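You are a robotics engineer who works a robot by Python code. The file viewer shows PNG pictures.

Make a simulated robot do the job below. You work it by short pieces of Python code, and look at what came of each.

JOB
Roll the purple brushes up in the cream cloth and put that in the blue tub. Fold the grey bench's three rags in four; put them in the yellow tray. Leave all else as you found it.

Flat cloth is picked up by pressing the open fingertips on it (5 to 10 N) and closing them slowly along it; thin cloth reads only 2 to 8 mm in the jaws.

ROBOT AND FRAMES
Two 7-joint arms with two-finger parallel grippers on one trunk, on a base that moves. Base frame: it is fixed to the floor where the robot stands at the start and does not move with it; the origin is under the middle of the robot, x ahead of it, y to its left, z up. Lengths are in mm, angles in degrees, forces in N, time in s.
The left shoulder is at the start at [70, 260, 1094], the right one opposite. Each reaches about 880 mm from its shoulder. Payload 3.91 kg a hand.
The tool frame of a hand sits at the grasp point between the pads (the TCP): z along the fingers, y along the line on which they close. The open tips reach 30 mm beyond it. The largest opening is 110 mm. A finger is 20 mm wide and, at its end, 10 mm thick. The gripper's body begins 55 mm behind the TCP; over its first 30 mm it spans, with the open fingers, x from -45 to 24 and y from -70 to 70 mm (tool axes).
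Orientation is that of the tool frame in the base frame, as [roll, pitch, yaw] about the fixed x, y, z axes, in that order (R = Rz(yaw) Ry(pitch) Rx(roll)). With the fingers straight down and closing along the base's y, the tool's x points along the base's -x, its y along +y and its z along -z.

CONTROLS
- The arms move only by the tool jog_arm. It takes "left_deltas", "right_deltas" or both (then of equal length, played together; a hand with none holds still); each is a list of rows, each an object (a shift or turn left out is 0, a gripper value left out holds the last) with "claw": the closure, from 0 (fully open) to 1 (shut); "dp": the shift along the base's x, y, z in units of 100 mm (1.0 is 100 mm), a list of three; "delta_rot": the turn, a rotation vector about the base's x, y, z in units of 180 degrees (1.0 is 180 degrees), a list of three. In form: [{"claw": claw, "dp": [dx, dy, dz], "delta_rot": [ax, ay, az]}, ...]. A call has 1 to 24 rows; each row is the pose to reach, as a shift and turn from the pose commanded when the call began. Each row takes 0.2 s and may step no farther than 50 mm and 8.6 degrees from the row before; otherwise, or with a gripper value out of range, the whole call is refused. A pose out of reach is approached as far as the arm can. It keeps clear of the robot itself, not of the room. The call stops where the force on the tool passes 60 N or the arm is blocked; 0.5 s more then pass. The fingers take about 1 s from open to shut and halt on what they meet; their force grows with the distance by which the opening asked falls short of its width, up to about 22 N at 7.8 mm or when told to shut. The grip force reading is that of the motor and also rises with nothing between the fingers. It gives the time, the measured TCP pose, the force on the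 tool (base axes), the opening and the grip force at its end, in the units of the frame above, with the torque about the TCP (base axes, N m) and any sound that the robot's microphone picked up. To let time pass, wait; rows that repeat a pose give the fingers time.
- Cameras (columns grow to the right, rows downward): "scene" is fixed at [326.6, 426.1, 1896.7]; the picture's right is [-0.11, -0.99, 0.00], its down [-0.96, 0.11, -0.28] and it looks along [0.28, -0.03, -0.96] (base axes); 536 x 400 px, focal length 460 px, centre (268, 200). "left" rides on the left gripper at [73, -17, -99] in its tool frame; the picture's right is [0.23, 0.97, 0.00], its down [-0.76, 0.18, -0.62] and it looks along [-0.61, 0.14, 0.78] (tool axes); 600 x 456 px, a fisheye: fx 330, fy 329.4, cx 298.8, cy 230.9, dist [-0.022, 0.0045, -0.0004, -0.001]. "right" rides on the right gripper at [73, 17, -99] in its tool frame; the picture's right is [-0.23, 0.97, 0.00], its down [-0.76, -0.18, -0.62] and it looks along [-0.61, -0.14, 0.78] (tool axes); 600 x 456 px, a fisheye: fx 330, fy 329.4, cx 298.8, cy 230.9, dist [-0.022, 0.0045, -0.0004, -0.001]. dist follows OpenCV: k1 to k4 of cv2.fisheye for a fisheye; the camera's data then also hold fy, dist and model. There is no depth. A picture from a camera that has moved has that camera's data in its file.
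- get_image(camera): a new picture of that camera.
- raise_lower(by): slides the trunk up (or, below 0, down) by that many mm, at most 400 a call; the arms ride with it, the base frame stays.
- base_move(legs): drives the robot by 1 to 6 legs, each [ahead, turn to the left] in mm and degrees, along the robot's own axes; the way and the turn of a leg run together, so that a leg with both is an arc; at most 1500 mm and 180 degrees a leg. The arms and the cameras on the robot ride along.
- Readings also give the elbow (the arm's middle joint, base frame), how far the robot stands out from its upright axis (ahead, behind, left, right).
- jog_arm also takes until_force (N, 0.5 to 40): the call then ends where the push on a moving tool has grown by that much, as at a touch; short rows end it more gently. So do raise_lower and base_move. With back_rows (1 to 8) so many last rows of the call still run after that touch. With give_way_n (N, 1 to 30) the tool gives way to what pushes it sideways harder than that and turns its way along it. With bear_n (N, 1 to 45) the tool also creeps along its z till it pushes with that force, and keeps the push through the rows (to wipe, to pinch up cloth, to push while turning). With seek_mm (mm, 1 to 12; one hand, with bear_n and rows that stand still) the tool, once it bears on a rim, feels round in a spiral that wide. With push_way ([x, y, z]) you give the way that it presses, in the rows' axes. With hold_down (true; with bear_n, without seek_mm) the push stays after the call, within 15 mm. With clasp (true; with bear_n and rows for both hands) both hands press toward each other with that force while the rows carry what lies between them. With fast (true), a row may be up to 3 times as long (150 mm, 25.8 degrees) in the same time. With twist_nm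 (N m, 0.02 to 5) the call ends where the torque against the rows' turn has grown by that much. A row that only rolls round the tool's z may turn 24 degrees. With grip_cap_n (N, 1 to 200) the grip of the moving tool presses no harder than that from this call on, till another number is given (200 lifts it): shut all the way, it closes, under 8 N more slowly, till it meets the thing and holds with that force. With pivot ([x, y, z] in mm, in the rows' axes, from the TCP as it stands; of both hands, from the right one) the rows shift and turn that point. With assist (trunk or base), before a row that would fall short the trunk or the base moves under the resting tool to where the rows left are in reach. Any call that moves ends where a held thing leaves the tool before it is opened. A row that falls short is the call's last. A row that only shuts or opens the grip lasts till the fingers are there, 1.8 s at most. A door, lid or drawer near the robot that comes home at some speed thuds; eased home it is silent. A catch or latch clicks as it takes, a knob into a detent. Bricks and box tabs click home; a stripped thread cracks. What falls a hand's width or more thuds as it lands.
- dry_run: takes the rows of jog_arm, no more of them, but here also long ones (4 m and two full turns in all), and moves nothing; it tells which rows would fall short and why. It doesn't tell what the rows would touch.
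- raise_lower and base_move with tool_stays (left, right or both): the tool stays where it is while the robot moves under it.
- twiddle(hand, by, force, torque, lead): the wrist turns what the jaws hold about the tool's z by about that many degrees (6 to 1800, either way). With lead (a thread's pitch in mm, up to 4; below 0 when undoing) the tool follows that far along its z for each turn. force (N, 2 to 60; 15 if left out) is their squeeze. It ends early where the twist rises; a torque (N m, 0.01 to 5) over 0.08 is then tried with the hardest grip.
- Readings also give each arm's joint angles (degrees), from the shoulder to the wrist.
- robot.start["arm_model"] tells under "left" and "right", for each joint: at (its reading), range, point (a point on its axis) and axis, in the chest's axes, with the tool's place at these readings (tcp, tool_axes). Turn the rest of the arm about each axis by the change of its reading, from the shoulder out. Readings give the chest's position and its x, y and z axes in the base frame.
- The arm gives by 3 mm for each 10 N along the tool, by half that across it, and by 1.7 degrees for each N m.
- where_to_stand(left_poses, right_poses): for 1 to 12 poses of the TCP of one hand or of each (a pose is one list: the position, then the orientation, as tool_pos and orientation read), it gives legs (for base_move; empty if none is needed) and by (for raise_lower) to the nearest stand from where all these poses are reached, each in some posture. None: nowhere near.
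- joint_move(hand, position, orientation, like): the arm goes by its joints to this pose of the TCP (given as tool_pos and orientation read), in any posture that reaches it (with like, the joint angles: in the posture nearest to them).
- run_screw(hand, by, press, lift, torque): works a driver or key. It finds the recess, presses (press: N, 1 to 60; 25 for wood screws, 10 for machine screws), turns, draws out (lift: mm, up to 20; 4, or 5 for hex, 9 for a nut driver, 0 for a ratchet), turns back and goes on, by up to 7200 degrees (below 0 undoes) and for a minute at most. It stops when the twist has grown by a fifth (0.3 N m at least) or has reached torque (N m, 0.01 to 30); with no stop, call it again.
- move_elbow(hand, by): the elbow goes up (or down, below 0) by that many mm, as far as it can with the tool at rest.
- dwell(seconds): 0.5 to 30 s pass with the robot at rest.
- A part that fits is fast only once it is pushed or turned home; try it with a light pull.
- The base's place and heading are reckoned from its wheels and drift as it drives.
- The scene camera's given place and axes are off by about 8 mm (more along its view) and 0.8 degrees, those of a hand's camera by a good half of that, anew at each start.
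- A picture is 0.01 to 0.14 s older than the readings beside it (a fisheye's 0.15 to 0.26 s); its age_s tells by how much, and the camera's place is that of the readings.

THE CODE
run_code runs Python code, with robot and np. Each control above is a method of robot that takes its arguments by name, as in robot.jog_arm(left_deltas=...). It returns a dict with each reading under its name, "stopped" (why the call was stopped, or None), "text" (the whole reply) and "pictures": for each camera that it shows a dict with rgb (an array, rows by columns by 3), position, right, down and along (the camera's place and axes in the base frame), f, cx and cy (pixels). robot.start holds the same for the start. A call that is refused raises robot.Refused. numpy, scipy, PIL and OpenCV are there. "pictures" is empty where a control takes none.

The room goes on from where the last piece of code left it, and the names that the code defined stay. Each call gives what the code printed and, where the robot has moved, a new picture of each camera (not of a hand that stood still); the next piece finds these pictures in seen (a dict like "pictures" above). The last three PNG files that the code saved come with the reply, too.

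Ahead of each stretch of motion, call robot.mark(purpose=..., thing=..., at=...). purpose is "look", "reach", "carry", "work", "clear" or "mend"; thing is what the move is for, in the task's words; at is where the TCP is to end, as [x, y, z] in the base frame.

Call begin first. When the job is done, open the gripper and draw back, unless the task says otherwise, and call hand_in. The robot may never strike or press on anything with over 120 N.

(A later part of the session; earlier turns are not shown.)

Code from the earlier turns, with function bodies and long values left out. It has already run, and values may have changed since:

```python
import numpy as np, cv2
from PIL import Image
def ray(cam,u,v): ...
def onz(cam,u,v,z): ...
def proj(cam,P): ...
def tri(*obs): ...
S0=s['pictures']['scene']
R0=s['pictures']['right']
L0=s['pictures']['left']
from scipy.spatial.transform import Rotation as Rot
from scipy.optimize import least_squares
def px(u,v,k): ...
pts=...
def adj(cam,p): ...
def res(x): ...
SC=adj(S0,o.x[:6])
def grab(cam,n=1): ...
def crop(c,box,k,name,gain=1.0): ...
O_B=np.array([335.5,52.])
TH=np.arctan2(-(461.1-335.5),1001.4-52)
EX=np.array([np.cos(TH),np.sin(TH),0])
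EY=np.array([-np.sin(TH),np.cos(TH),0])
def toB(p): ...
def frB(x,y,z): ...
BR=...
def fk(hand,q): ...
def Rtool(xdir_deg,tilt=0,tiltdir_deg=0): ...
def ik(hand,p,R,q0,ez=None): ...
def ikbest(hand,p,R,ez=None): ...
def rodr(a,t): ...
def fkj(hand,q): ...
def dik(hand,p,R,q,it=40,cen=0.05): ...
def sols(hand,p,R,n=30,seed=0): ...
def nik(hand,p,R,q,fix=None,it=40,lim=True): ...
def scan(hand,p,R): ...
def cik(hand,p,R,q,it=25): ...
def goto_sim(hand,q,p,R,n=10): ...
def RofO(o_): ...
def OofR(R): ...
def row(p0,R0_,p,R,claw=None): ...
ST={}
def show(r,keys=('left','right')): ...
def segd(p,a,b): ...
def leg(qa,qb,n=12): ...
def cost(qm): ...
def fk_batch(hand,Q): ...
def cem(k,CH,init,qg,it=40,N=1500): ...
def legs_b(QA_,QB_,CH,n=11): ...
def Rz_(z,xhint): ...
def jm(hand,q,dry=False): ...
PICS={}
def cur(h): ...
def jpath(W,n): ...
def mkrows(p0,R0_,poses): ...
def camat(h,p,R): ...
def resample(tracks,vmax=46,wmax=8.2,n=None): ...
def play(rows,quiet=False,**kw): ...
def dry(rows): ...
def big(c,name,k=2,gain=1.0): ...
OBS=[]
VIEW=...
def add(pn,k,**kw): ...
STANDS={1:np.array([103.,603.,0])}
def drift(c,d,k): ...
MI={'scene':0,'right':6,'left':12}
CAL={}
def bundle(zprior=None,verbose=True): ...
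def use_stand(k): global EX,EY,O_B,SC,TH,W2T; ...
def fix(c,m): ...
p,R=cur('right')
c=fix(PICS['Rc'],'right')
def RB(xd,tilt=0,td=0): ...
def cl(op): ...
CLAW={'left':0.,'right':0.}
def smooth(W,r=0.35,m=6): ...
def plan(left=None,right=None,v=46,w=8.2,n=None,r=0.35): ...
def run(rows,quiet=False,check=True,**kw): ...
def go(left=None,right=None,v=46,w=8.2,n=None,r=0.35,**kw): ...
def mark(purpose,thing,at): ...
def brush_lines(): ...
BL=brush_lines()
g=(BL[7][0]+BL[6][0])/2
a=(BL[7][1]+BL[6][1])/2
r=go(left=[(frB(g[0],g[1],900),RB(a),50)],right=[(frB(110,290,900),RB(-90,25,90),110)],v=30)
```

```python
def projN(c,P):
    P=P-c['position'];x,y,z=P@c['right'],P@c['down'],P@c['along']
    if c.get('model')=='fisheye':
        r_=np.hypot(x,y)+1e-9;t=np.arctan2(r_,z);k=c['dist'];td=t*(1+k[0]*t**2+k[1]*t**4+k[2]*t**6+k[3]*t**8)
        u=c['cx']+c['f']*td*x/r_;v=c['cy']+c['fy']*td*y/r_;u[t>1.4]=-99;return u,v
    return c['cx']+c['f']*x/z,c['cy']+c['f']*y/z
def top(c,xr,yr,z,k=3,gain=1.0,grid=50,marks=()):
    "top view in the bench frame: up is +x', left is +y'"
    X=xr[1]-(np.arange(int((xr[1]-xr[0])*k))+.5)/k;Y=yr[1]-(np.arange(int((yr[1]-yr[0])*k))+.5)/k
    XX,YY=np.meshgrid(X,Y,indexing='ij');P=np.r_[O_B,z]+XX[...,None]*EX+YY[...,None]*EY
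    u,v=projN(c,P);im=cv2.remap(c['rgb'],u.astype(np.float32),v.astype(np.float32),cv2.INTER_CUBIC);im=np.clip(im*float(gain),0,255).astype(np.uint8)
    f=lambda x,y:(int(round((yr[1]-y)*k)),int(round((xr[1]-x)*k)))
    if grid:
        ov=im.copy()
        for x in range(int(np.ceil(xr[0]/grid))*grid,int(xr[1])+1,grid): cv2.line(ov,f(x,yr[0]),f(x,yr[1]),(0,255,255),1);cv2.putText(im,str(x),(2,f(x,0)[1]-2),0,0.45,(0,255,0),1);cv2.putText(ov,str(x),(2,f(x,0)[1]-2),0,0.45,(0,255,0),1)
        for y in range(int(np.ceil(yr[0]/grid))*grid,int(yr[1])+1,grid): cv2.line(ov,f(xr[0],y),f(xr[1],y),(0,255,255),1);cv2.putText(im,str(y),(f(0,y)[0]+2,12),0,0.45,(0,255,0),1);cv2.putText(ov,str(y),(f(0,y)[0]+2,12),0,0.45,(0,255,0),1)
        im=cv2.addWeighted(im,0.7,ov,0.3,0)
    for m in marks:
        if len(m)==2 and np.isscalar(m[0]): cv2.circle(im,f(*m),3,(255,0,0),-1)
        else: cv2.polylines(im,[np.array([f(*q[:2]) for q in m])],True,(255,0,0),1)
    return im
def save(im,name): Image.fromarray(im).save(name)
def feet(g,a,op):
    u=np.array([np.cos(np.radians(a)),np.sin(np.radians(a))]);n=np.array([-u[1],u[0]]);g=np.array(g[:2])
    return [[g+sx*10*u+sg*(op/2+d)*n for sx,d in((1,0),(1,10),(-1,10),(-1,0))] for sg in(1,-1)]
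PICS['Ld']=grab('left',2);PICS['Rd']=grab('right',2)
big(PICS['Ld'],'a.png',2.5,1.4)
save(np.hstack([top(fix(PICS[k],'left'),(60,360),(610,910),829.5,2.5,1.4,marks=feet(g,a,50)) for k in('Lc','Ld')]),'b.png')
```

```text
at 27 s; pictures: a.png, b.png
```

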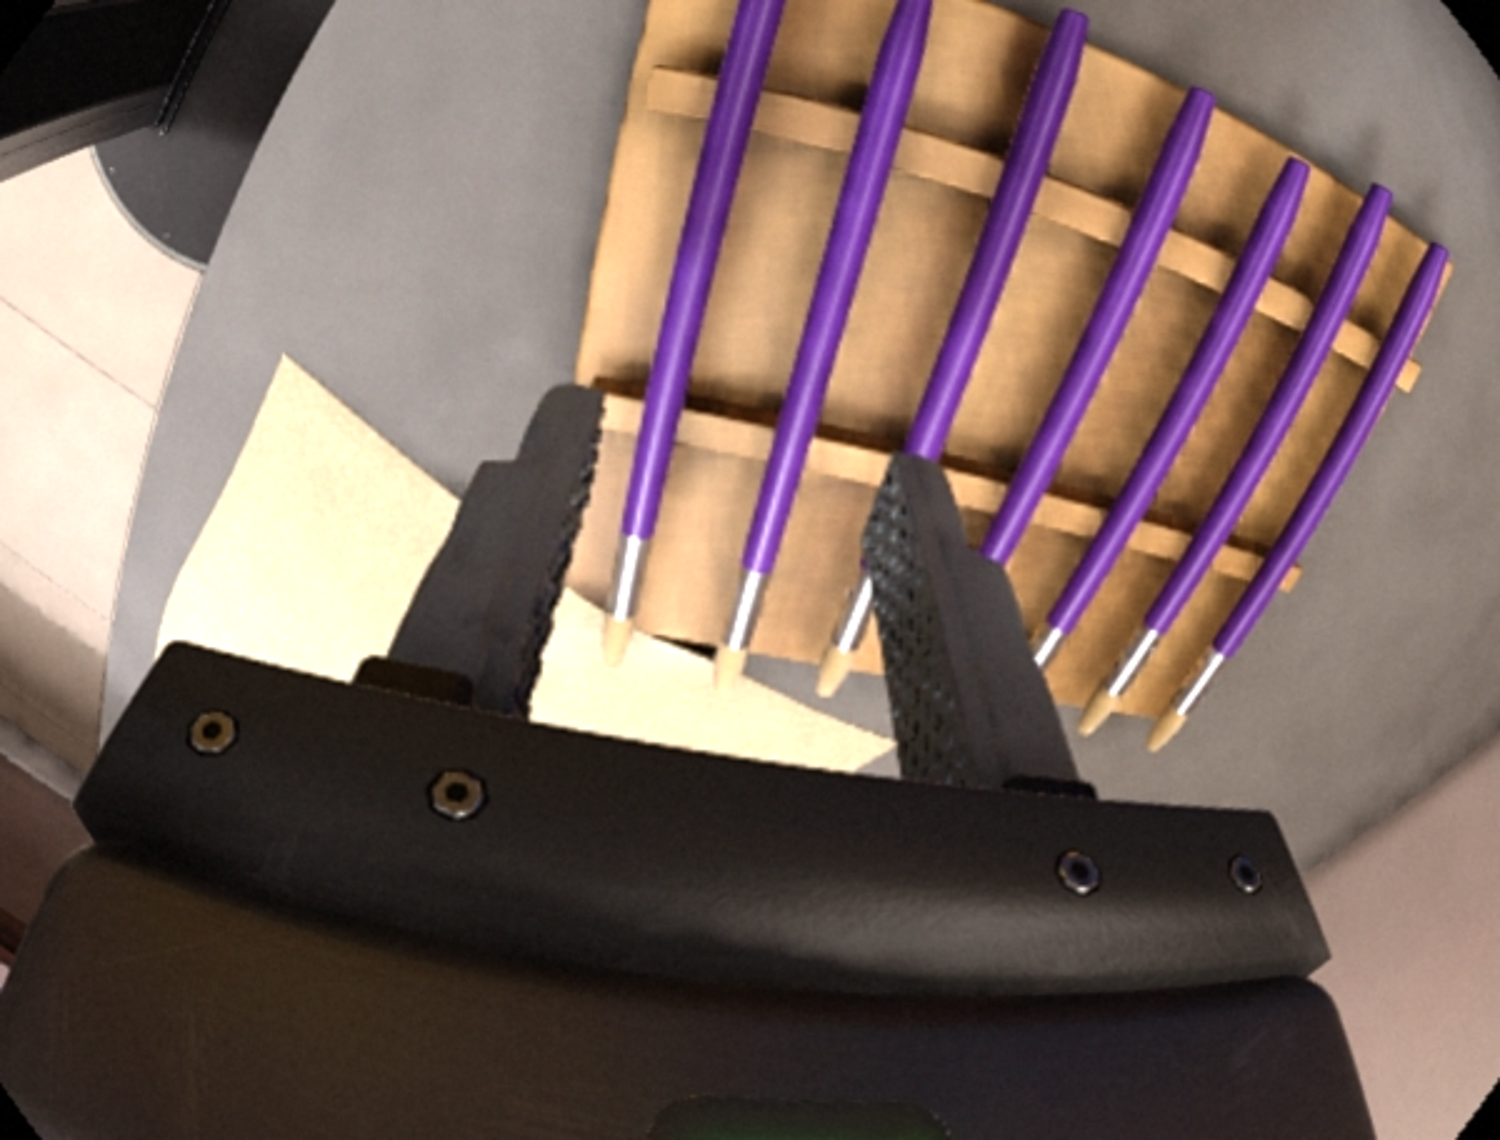

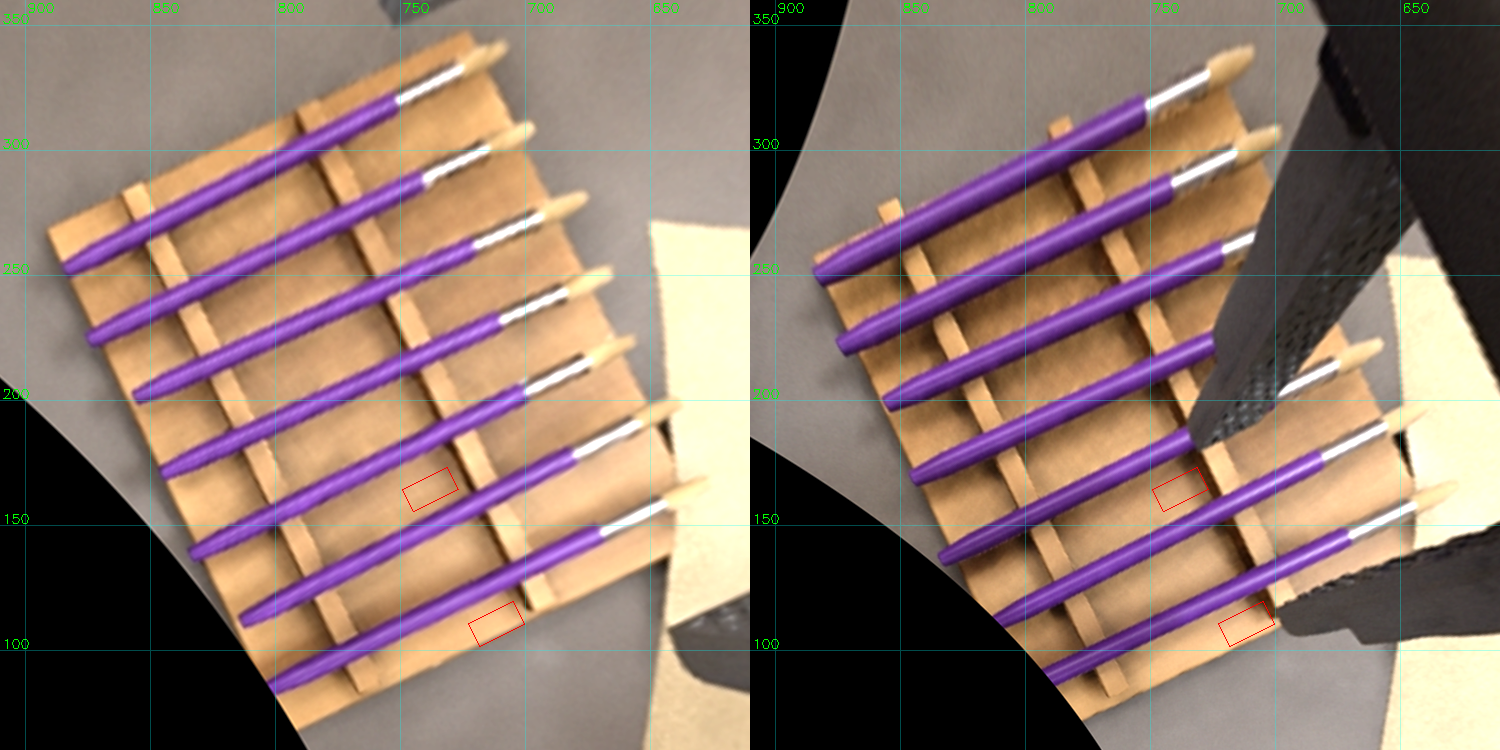

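```python
VIEW['Ld']=(PICS['Ld'],'left',1);VIEW['Rd']=(PICS['Rd'],'right',1)
add('Ld',2.5,_f7=(637,537),_f6=(758,572),_f3=(1057,630),_f2=(1154,631),_f1=(1221,654),_e5=(1075,13),_e4=(1201,91),_e3=(1298,162),_e2=(1381,187),_e1=(1440,247),cNL=(284,353),cFL=(897,744))
add('Rd',1,cFR=(131.5,216),cNR=(413,161),cNL=(390.5,267.5),cFL=(228,292.5),pFL=(48,147),pNL=(414,44),wNL=(24,166))
bundle();use_stand(1)
BL=brush_lines()
for i in BL:print(i,BL[i])
for n,p in CAL['pts'].items():
    if n[0] in 'c':print(n,toB(W2T(p)))
# brush width from the close picture
c=fix(PICS['Ld'],'left');im=c['rgb'].astype(int);m=(im[...,2]-im[...,1]>15)
for v in (80,110,130):
    e_=np.flatnonzero(np.diff(m[v].astype(int)));a_,b_=e_[0]+.5,e_[1]+.5
    o1,d1=ray(c,a_,v);o2,d2=ray(c,b_,v);P=onz(c,(a_+b_)/2,v,829.5);ax=RB(BL[7][1])[:,0]
    n1=np.cross(d1,ax);n1/=np.linalg.norm(n1);n2=np.cross(d2,ax);n2/=np.linalg.norm(n2);print('dia',abs((P-o1)@n1)+abs((P-o2)@n2))
```

```text
rms 0.3 [(('Rc', '_f7'), array([-0.9,  0.4])), (('S', '_f4'), array([-0.9, -0.1])), (('Rc', 'cNL'), array([ 0.8, -0.6])), (('S', 'cFR'), array([-0.4, -0.8]))]
[  2.32  -0.14   8.91   0.31   1.59   0.86  -1.42  -4.11  -0.1    0.12
   0.45   0.16   2.64   4.02  -0.22   0.51  -0.42  -0.15 802.75  -8.09
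   0.56   1.17]
[4.38 4.86 2.74 0.25 0.22 0.13 1.27 1.53 1.27 0.12 0.15 0.12 0.81 1.19
 1.24 0.11 0.11 0.08 1.25 0.97 1.55 0.17]
1 (array([294.9, 801.6, 827.6]), np.float64(116.94138641278461))
2 (array([264.9, 791. , 827.4]), np.float64(115.93456499211192))
3 (array([240.1, 770.7, 826.5]), np.float64(114.27426987360437))
4 (array([208.8, 761.6, 829.8]), np.float64(114.54835955729776))
5 (array([178.8, 749.8, 826.7]), np.float64(116.66790785771077))
6 (array([152.9, 729.9, 828. ]), np.float64(117.1891163976978))
7 (array([122.4, 719.7, 828.4]), np.float64(115.86275629444245))
cFL [284.3 635.2 802.7]
cFR [278.5 383.9 802.7]
cNL [ 36.  640.3 802.7]
cNR [ 29.4 388.3 802.7]
dia 8.605957411371994
dia 8.412709603540964
dia 9.199212482335662
at 27 s; pictures: none, as the robot has not moved
```

```python
def pairgrip(ids):
    a=np.mean([BL[i][1] for i in ids]);g=np.mean([BL[i][0] for i in ids],0);u=np.array([np.cos(np.radians(a)),np.sin(np.radians(a)),0]);return g+4*u,a
def grip(h,op,step=5,hold=2,**kw):
    p,R=cur(h);o0=110*(1-CLAW[h]);n=max(1,int(np.ceil(abs(op-o0)/step)))
    rows=[{'claw':float(cl(o0+(op-o0)*(i+1)/n))} for i in range(n)]+[{'claw':float(cl(op))}]*hold
    r=robot.jog_arm(**{h+'_deltas':rows},**kw);CLAW[h]=cl(op);show(r,[h]);return r
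g,a=pairgrip([7,6]);ZG=852.
mark('reach','purple brushes',frB(g[0],g[1],ZG))
r=go(left=[(frB(g[0],g[1],875),RB(a),50),(frB(g[0],g[1],ZG),RB(a),50)],v=16)
r=grip('left',12.5,step=6)
PICS['g1']=grab('left');big(PICS['g1'],'a.png',2,1.4)
```

```text
t 28.0 stopped: None
  left [577.1 746.8 852.1] [179.9  -0.1 107.7] F [0.3 0.2 0.1] open 50.2 gf 0.1 elb [580.0, 954.0, 1225.0] q [  98   31 -120  118  -64   -6  112]
  ["left joints allow a turn about the tool's z of: [280.0, -60.0]"]
t 36.0 stopped: None
  left [576.8 746.3 852.1] [-179.9    0.2  107.7] F [ 0.   0.  -0.3] open 17.3 gf 10.7 elb [580.0, 956.0, 1224.0] q [  98   31 -120  118  -64   -6  112]
  ["left joints allow a turn about the tool's z of: [280.0, -60.0]"]
at 36 s; pictures: scene, left, a.png
```

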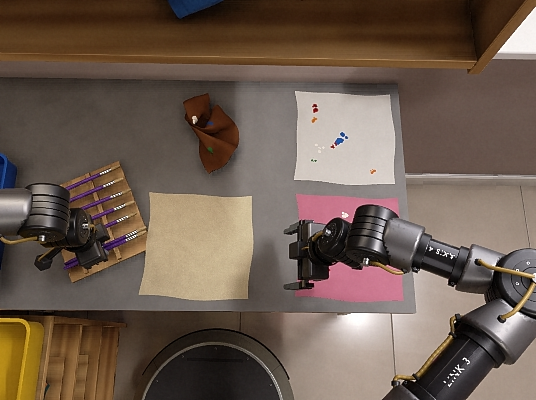

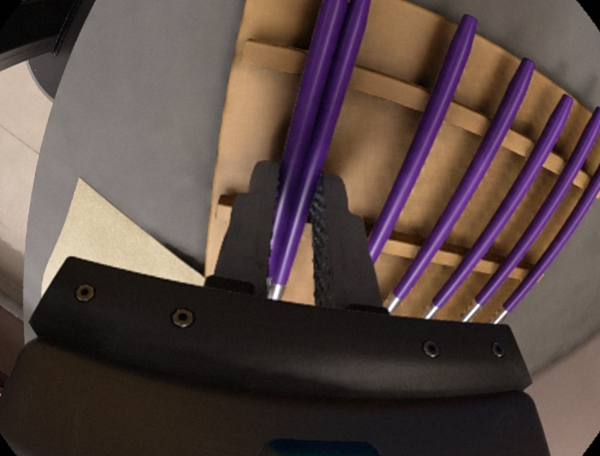

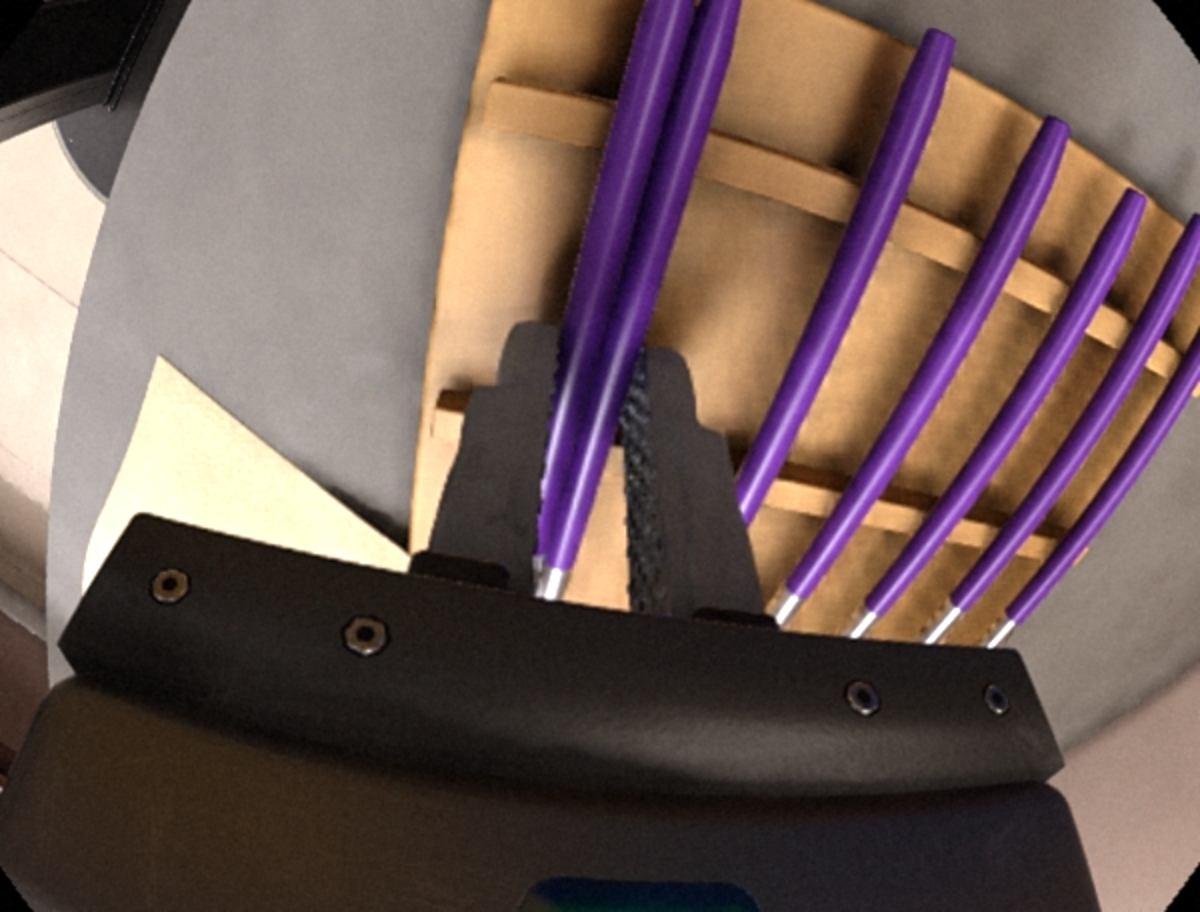

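```python
AX=88.5;XA=92.5;YG=525.5
mark('carry','purple brushes',frB(XA,YG,832))
r=go(left=[(frB(g[0],g[1],890),RB(a),None),(frB(XA+5,YG+30,885),RB(AX),None),(frB(XA,YG,842),RB(AX),None)],v=26,w=5)
def down(hs,dz,f,step=3,**kw):
    n=int(np.ceil(abs(dz)/step));rows=[{'dp':[0,0,-dz*(i+1)/n/100]} for i in range(n)]
    r=robot.jog_arm(**{h+'_deltas':rows for h in hs},until_force=f,**kw);show(r,hs);return r
r=down(['left'],16,2.0,2)
PICS['Rp1']=grab('right');big(PICS['Rp1'],'a.png',2)
```

```text
t 38.6 stopped: None
  left [501.7 553.4 842. ] [179.8   0.1  79.6] F [-0.3  0.1 -0.3] open 17.3 gf 11.1 elb [584.0, 748.0, 1211.0] q [  95   -1 -115  109  -65   -4  108]
  ["left joints allow a turn about the tool's z of: [290.0, -60.0]"]
t 40.3 stopped: stopped in row 6 (left hand): the force on the tool changed by as much as was asked; the commanded pose now lies on the row's line, as far along as the tool got
  left [502.2 553.1 834.4] [179.8   0.1  79.6] F [0.4 0.  0.8] open 17.3 gf 10.6 elb [584.0, 747.0, 1204.0] q [  94   -1 -116  109  -64   -5  107]
  ["left joints allow a turn about the tool's z of: [290.0, -70.0]", "stopped in row 6 (left hand): the force on the tool changed by as much as was asked; the commanded pose now lies on the row's line, as far along as the tool got"]
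at 40 s; pictures: scene, left, a.png
```

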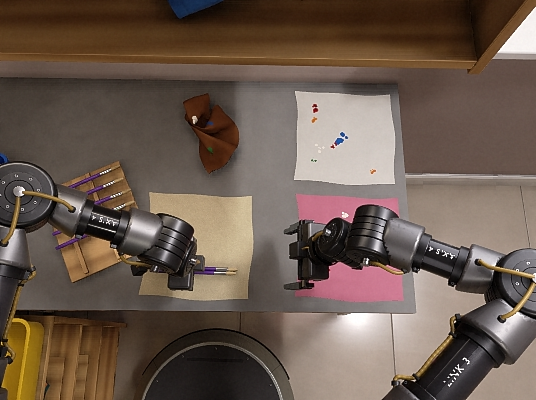

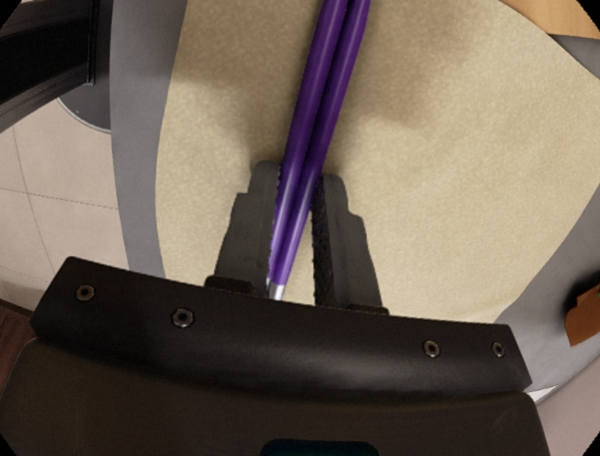

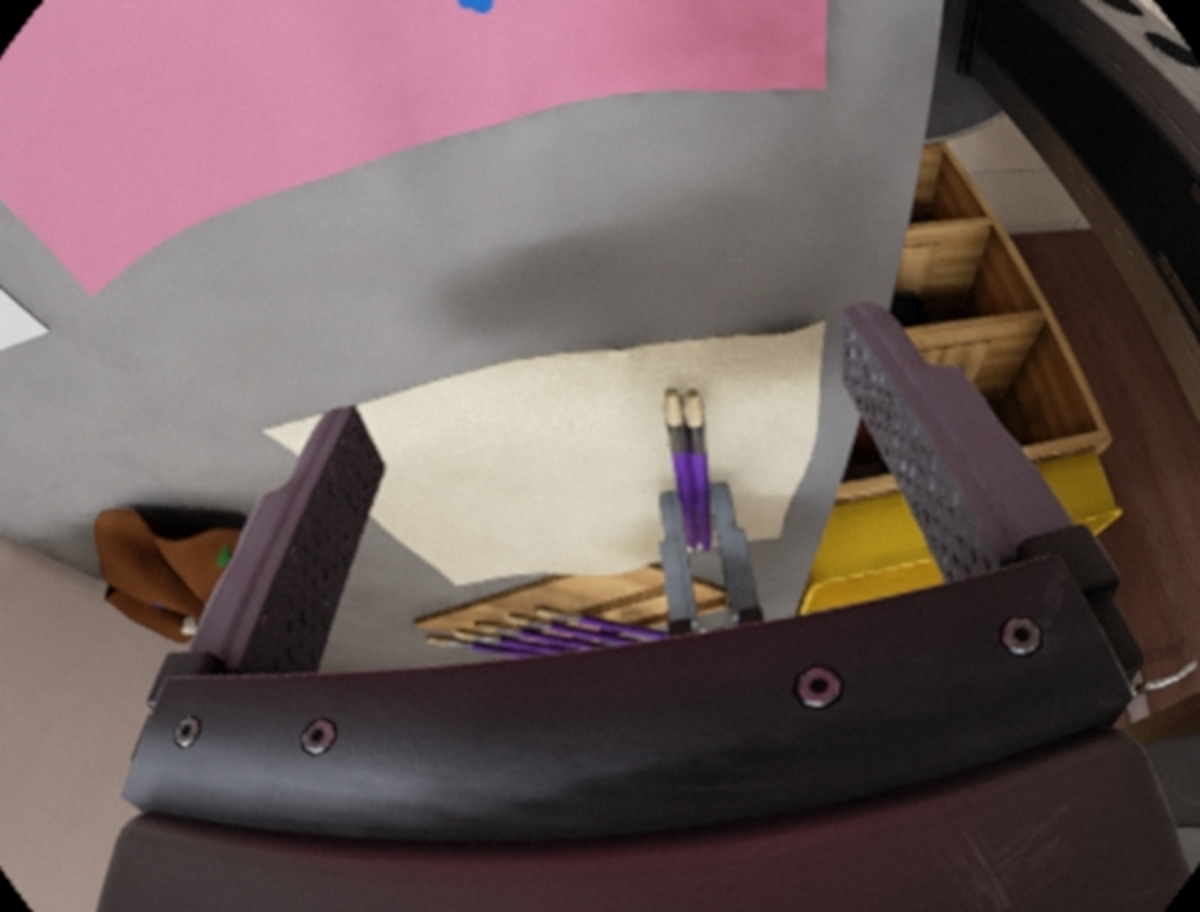

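```python
p,R=cur('left');mark('clear','purple brushes',p+[0,0,50])
rows={'left':[(p+[0,0,0.6],R,cl(o_)) for o_ in (17,20.5,24,27,27)]+[(p+[0,0,z_],R,cl(27)) for z_ in (4,12,25)]}
r=run(rows,quiet=True)
g,a=pairgrip([5,4]);mark('reach','purple brushes',frB(g[0],g[1],ZG))
r=go(left=[(frB(XA+10,YG+40,895),RB(AX+5),40),(frB(g[0],g[1],895),RB(a),52),(frB(g[0],g[1],872),RB(a),52)],v=34,w=6)
S=fix(grab('scene',3),'scene');Rr=fix(grab('right',2),'right');Ll=fix(grab('left'),'left')
save(np.hstack([top(S,(0,300),(370,660),808,2.5),top(Rr,(0,300),(370,660),808,2.5)]),'a.png')
save(top(Ll,(60,360),(610,910),828,2.5,1.4,marks=feet(g,a,52)),'b.png')
```

```text
t 45.5 stopped: None
  left [637.6 768.2 871.8] [-179.9   -0.3  106.2] F [-0.1  0.2 -0.2] open 52.8 gf 0.1 elb [574.0, 970.0, 1237.0] q [ 100   33 -119  107  -65    2   98]
  ["left joints allow a turn about the tool's z of: [270.0, -70.0]"]
at 46 s; pictures: scene, left, a.png, b.png
```

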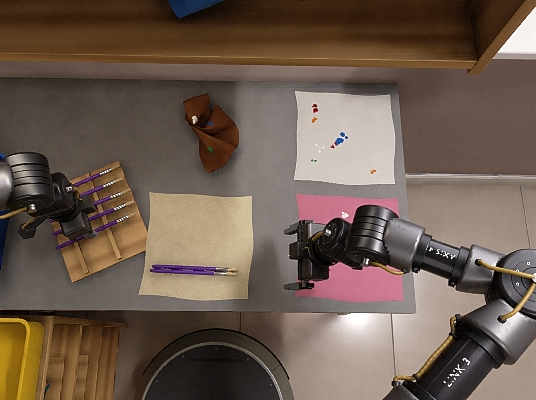

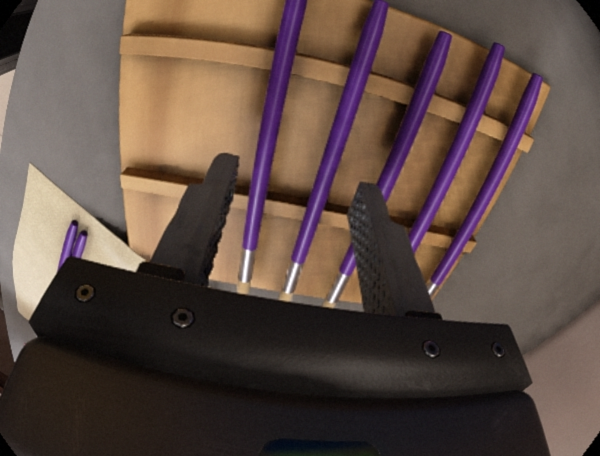

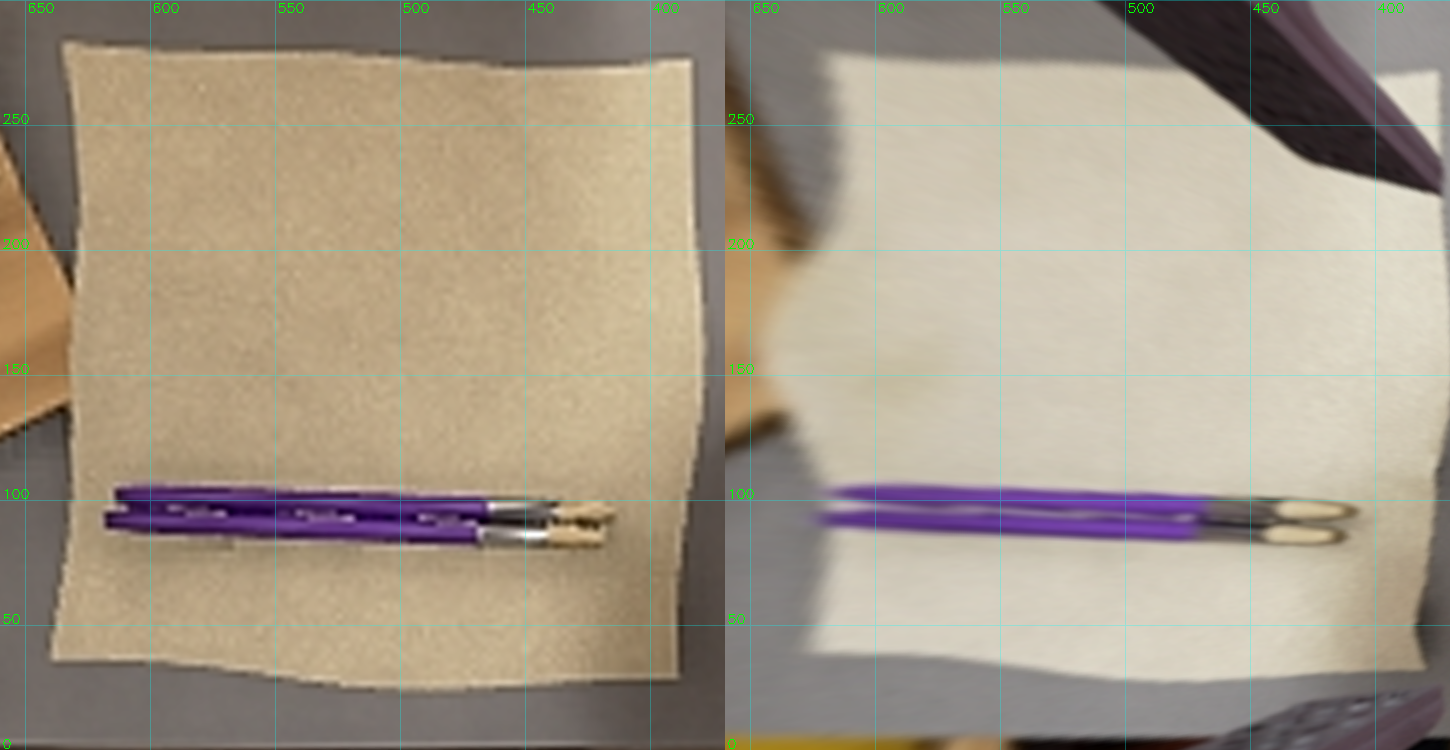

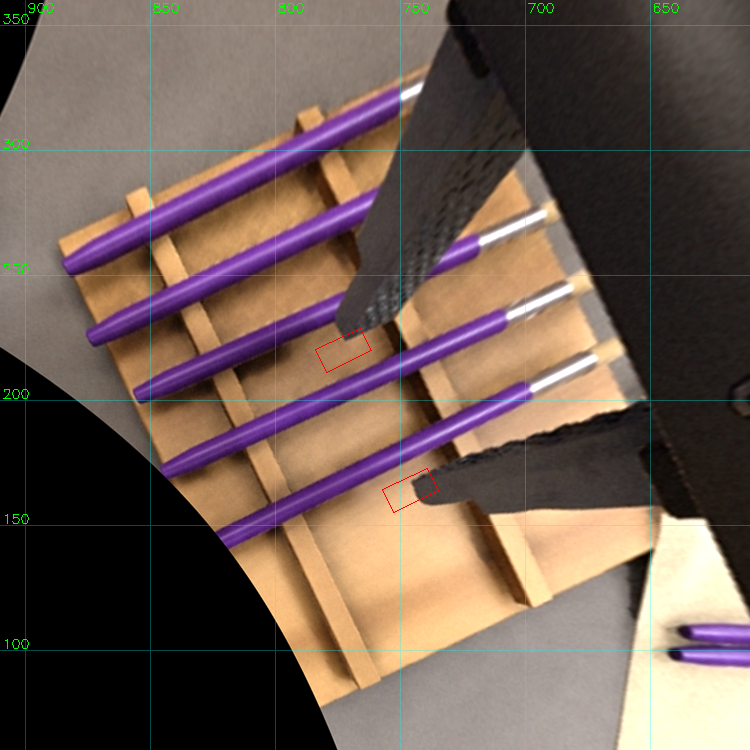

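```python
ZG=853.
def grip_rows(h,op,n=4):
    o0=110*(1-CLAW[h]);p,R=cur(h)
    return {h:[(p+[0,0,0.02*(i+1)],R,cl(o0+(op-o0)*min(1,(i+1)/n))) for i in range(n+2)]}
mark('reach','purple brushes',frB(g[0],g[1],ZG))
r=go(left=[(frB(g[0],g[1],ZG),RB(a),52)],v=10,quiet=True)
r=robot.jog_arm(left_deltas=[{'claw':cl(o_)} for o_ in (36,21,12.5)]);CLAW['left']=cl(12.5);show(r,['left'])
if 15<ST['left_opening']<20:
    XB=114.3;mark('carry','purple brushes',frB(XB,YG,845))
    r=go(left=[(frB(g[0],g[1],892),RB(a),None),(frB(XB+5,YG+30,888),RB(AX),None),(frB(XB,YG,862),RB(AX),None),(frB(XB,YG,845),RB(AX),None)],v=24,w=5)
    Rr=fix(grab('right',2),'right');Ll=fix(grab('left',2),'left');crop(Rr,(270,150,420,330),6,'a.png')
    save(np.hstack([top(Ll,(60,160),(450,640),z_,3.5,1.3) for z_ in (809,820)]),'b.png')
```

```text
t 48.1 stopped: None
  left [637.7 769.  856.1] [179.8   0.2 106.8] F [2.7 1.1 7.8] open 14.4 gf 3.3 elb [575.0, 971.0, 1225.0] q [  98   34 -120  106  -64    0   98]
  ["left joints allow a turn about the tool's z of: [270.0, -80.0]"]
at 48 s; pictures: scene, left
```

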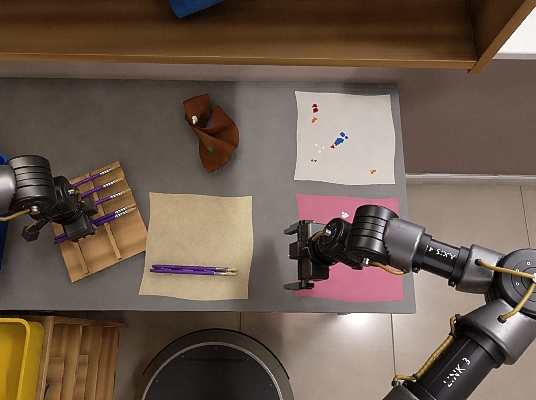

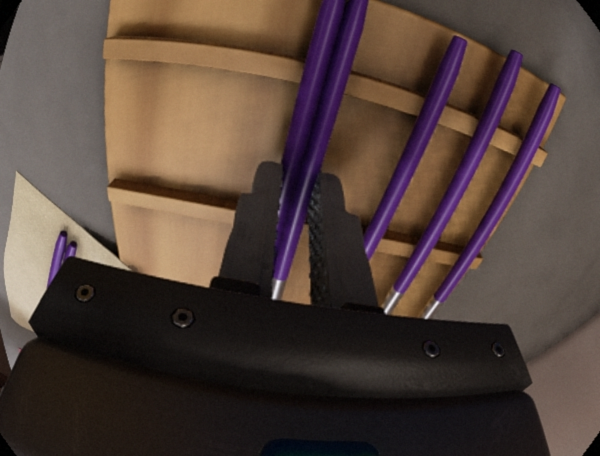

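```python
mark('mend','purple brushes',frB(g[0],g[1],850.5))
r=robot.jog_arm(left_deltas=[{'claw':cl(30)},{'claw':cl(30),'dp':[0,0,-0.025]},{'claw':cl(21),'dp':[0,0,-0.025]},{'claw':cl(12.5),'dp':[0,0,-0.025]}]);CLAW['left']=cl(12.5);show(r,['left'])
ZG=850.5
Ll=fix(grab('left',2),'left');crop(Ll,(200,0,420,320),3.5,'a.png',1.5)
```

```text
t 55.1 stopped: None
  left [637.  768.7 849.9] [179.9   0.1 106.8] F [ 0.   0.1 -0.2] open 17.3 gf 10.5 elb [575.0, 970.0, 1221.0] q [  97   33 -120  106  -64   -1   98]
  ["left joints allow a turn about the tool's z of: [270.0, -80.0]"]
at 55 s; pictures: scene, left, a.png
```

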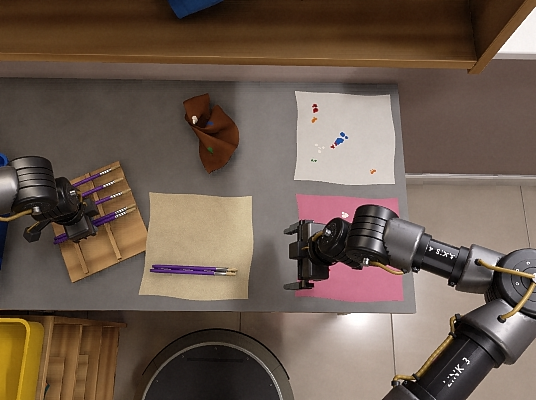

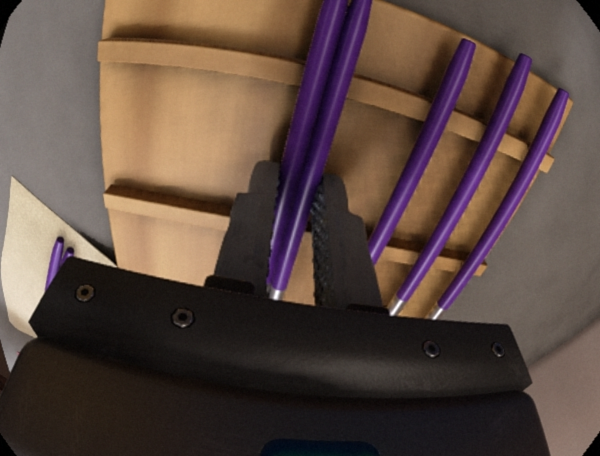

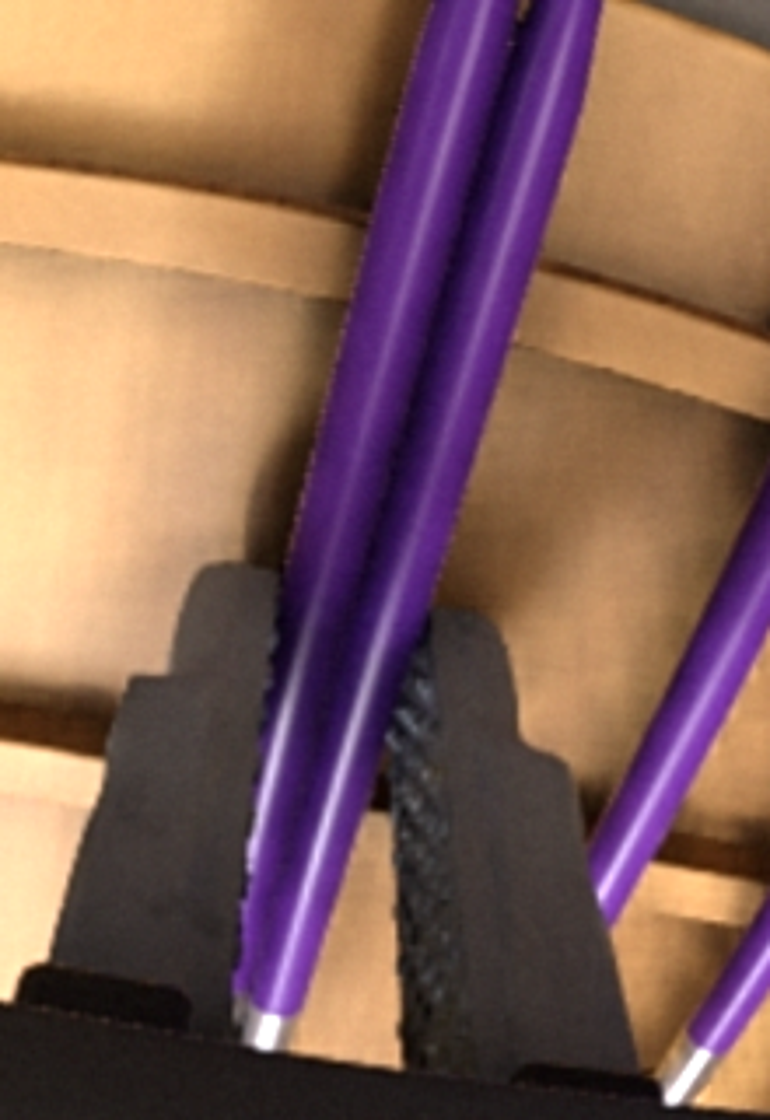

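```python
XB=114.3;mark('carry','purple brushes',frB(XB,YG,842))
r=go(left=[(frB(g[0],g[1],890),RB(a),None),(frB(XB+5,YG+30,886),RB(AX),None),(frB(XB,YG,860),RB(AX),None),(frB(XB,YG,842),RB(AX),None)],v=24,w=5)
Rr=fix(grab('right',2),'right');Ll=fix(grab('left',2),'left');crop(Rr,(270,150,420,330),5,'a.png')
save(np.hstack([top(Ll,(60,160),(450,640),z_,3.5,1.3,grid=10) for z_ in (810,819.5)]),'b.png')
```

```text
t 58.2 stopped: None
  left [523.7 549.9 842.1] [-180.    -0.1   79.7] F [ 0.   0.2 -0.2] open 17.3 gf 10.0 elb [586.0, 754.0, 1205.0] q [  94    0 -114  105  -66   -2  103]
  ["left joints allow a turn about the tool's z of: [280.0, -70.0]"]
at 58 s; pictures: scene, left, a.png, b.png
```

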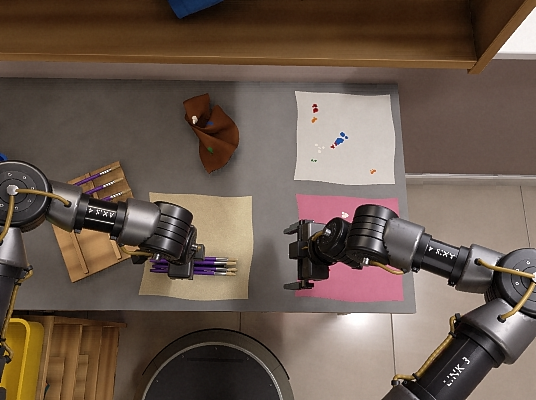

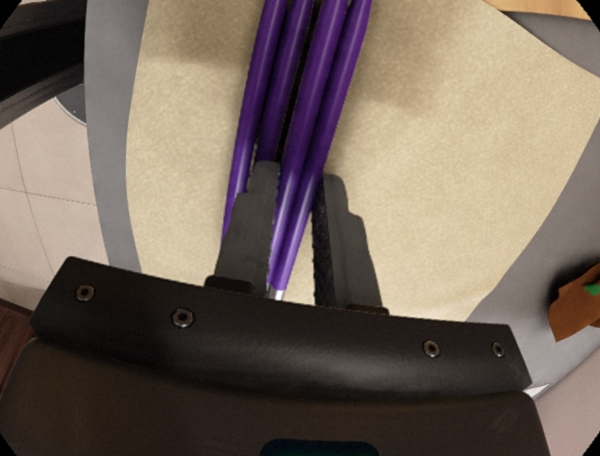

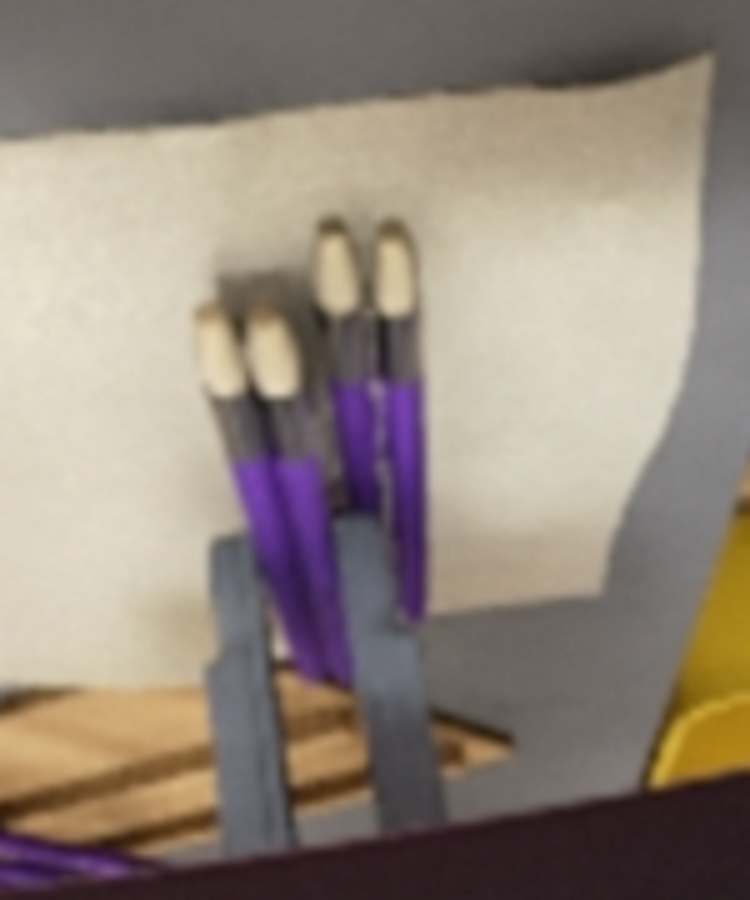

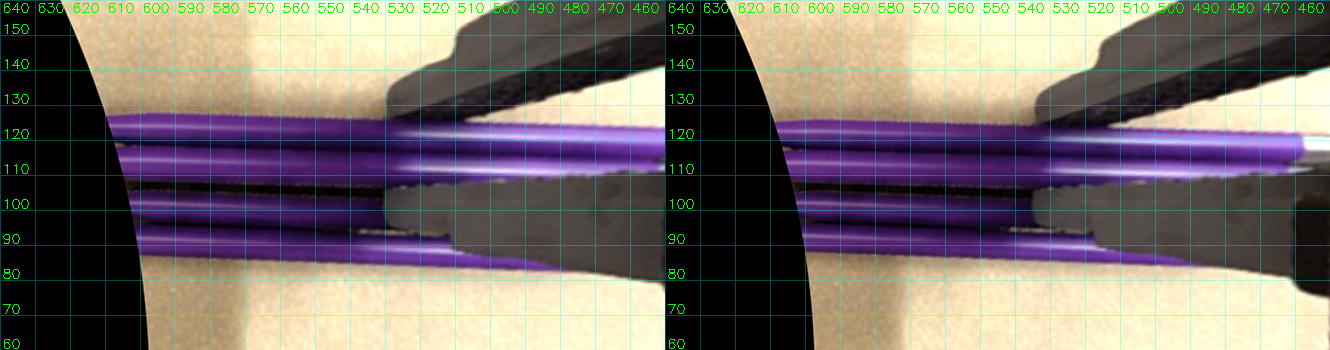

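```python
p,R=cur('left');mark('clear','purple brushes',p+[0,0,50]);p=p-0.8*EX+[0,0,-0.4]
rows={'left':[(p,R,cl(o_)) for o_ in (13,17,20.5,24,24,24)]+[(p+[0,0,z_],R,cl(24)) for z_ in (4,12,25)]}
r=run(rows,quiet=True)
g,a=pairgrip([3,2]);mark('reach','purple brushes',frB(g[0],g[1],ZG))
r=go(left=[(frB(XB+15,YG+40,895),RB(AX+5),40),(frB(g[0],g[1],895),RB(a),52),(frB(g[0],g[1],872),RB(a),52)],v=34,w=6)
def lookcream(z=809,xr=(0,180),k=3):
    global S,Rr
    S=fix(grab('scene',3),'scene');Rr=fix(grab('right',2),'right')
    save(np.vstack([top(S,xr,(370,660),z,k,grid=20),top(Rr,xr,(370,660),z,k,grid=20)]),'a.png')
lookcream();Ll=fix(grab('left'),'left')
save(top(Ll,(160,360),(660,910),828,2.5,1.4,marks=feet(g,a,52)),'b.png')
```

```text
t 63.2 stopped: None
  left [698.9 784.6 871.5] [-179.8    0.2  105.7] F [ 0.1  0.1 -0.3] open 52.3 gf 0.0 elb [576.0, 964.0, 1233.0] q [  99   32 -120   92  -64    7   85]
  ["left joints allow a turn about the tool's z of: [260.0, -90.0]"]
at 63 s; pictures: scene, left, a.png, b.png
```

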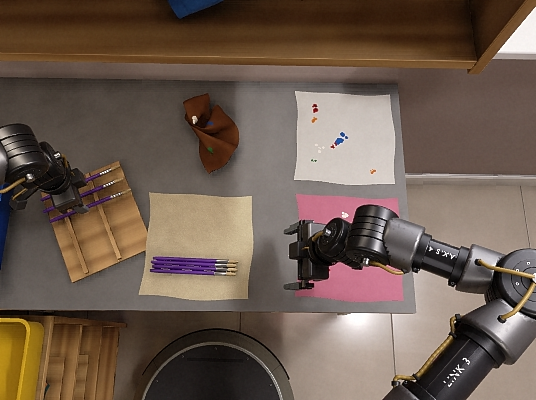

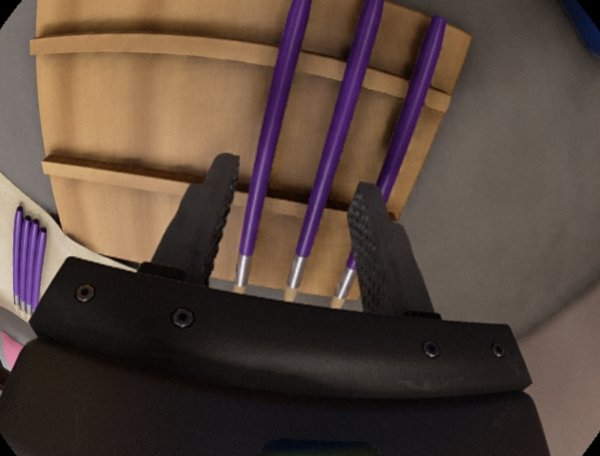

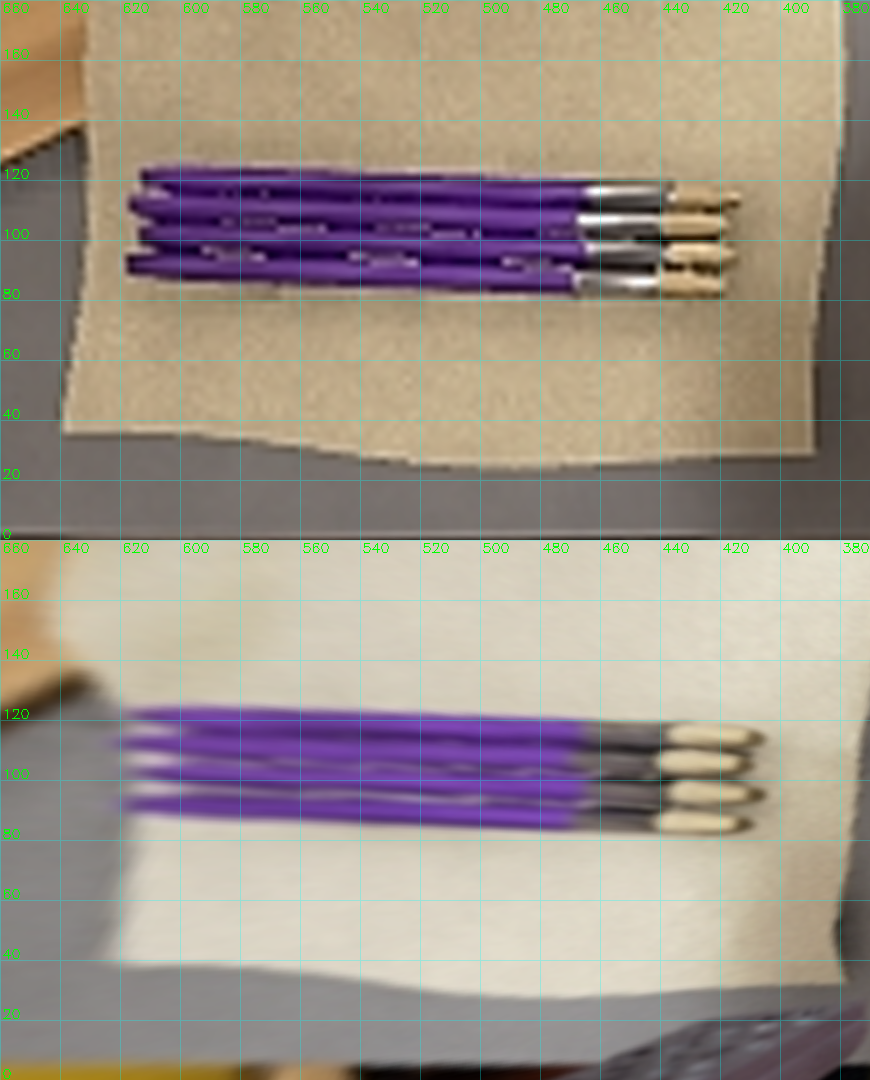

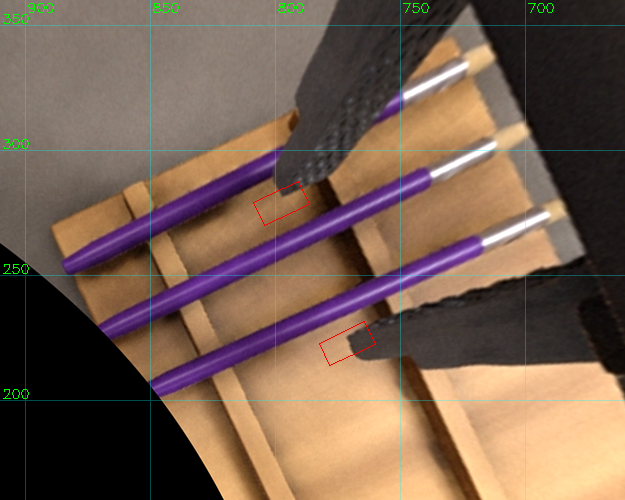

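```python
ZG=850.
mark('reach','purple brushes',frB(g[0],g[1],ZG))
r=go(left=[(frB(g[0],g[1],ZG),RB(a),52)],v=10,quiet=True)
r=robot.jog_arm(left_deltas=[{'claw':cl(o_)} for o_ in (36,21,12.5)]);CLAW['left']=cl(12.5);show(r,['left'])
if 16<ST['left_opening']<20:
    XC=98.4;mark('carry','purple brushes',frB(XC,YG,841))
    r=go(left=[(frB(g[0],g[1],890),RB(a),None),(frB(XC+15,YG+30,886),RB(AX),None),(frB(XC,YG,862),RB(AX),None),(frB(XC,YG,841.5),RB(AX),None)],v=26,w=5)
    Rr=fix(grab('right',2),'right');Ll=fix(grab('left',2),'left');crop(Rr,(270,150,420,330),5,'a.png')
    save(np.hstack([top(Ll,(60,160),(450,640),z_,3.5,1.3,grid=10) for z_ in (810,819)]),'b.png')
```

```text
t 70.4 stopped: None
  left [699.8 783.9 849.8] [-179.9   -0.3  106.2] F [-0.3  0.3 -0.5] open 17.3 gf 10.7 elb [580.0, 958.0, 1219.0] q [  97   31 -120   90  -63    6   85]
  ["left joints allow a turn about the tool's z of: [260.0, -90.0]"]
t 73.9 stopped: None
  left [507.6 552.5 841.9] [179.9   0.2  79.4] F [-0.4  0.2 -0.5] open 17.3 gf 10.5 elb [585.0, 752.0, 1206.0] q [  94    0 -114  108  -66   -4  106]
  ["left joints allow a turn about the tool's z of: [290.0, -70.0]"]
at 74 s; pictures: scene, left, a.png, b.png
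```

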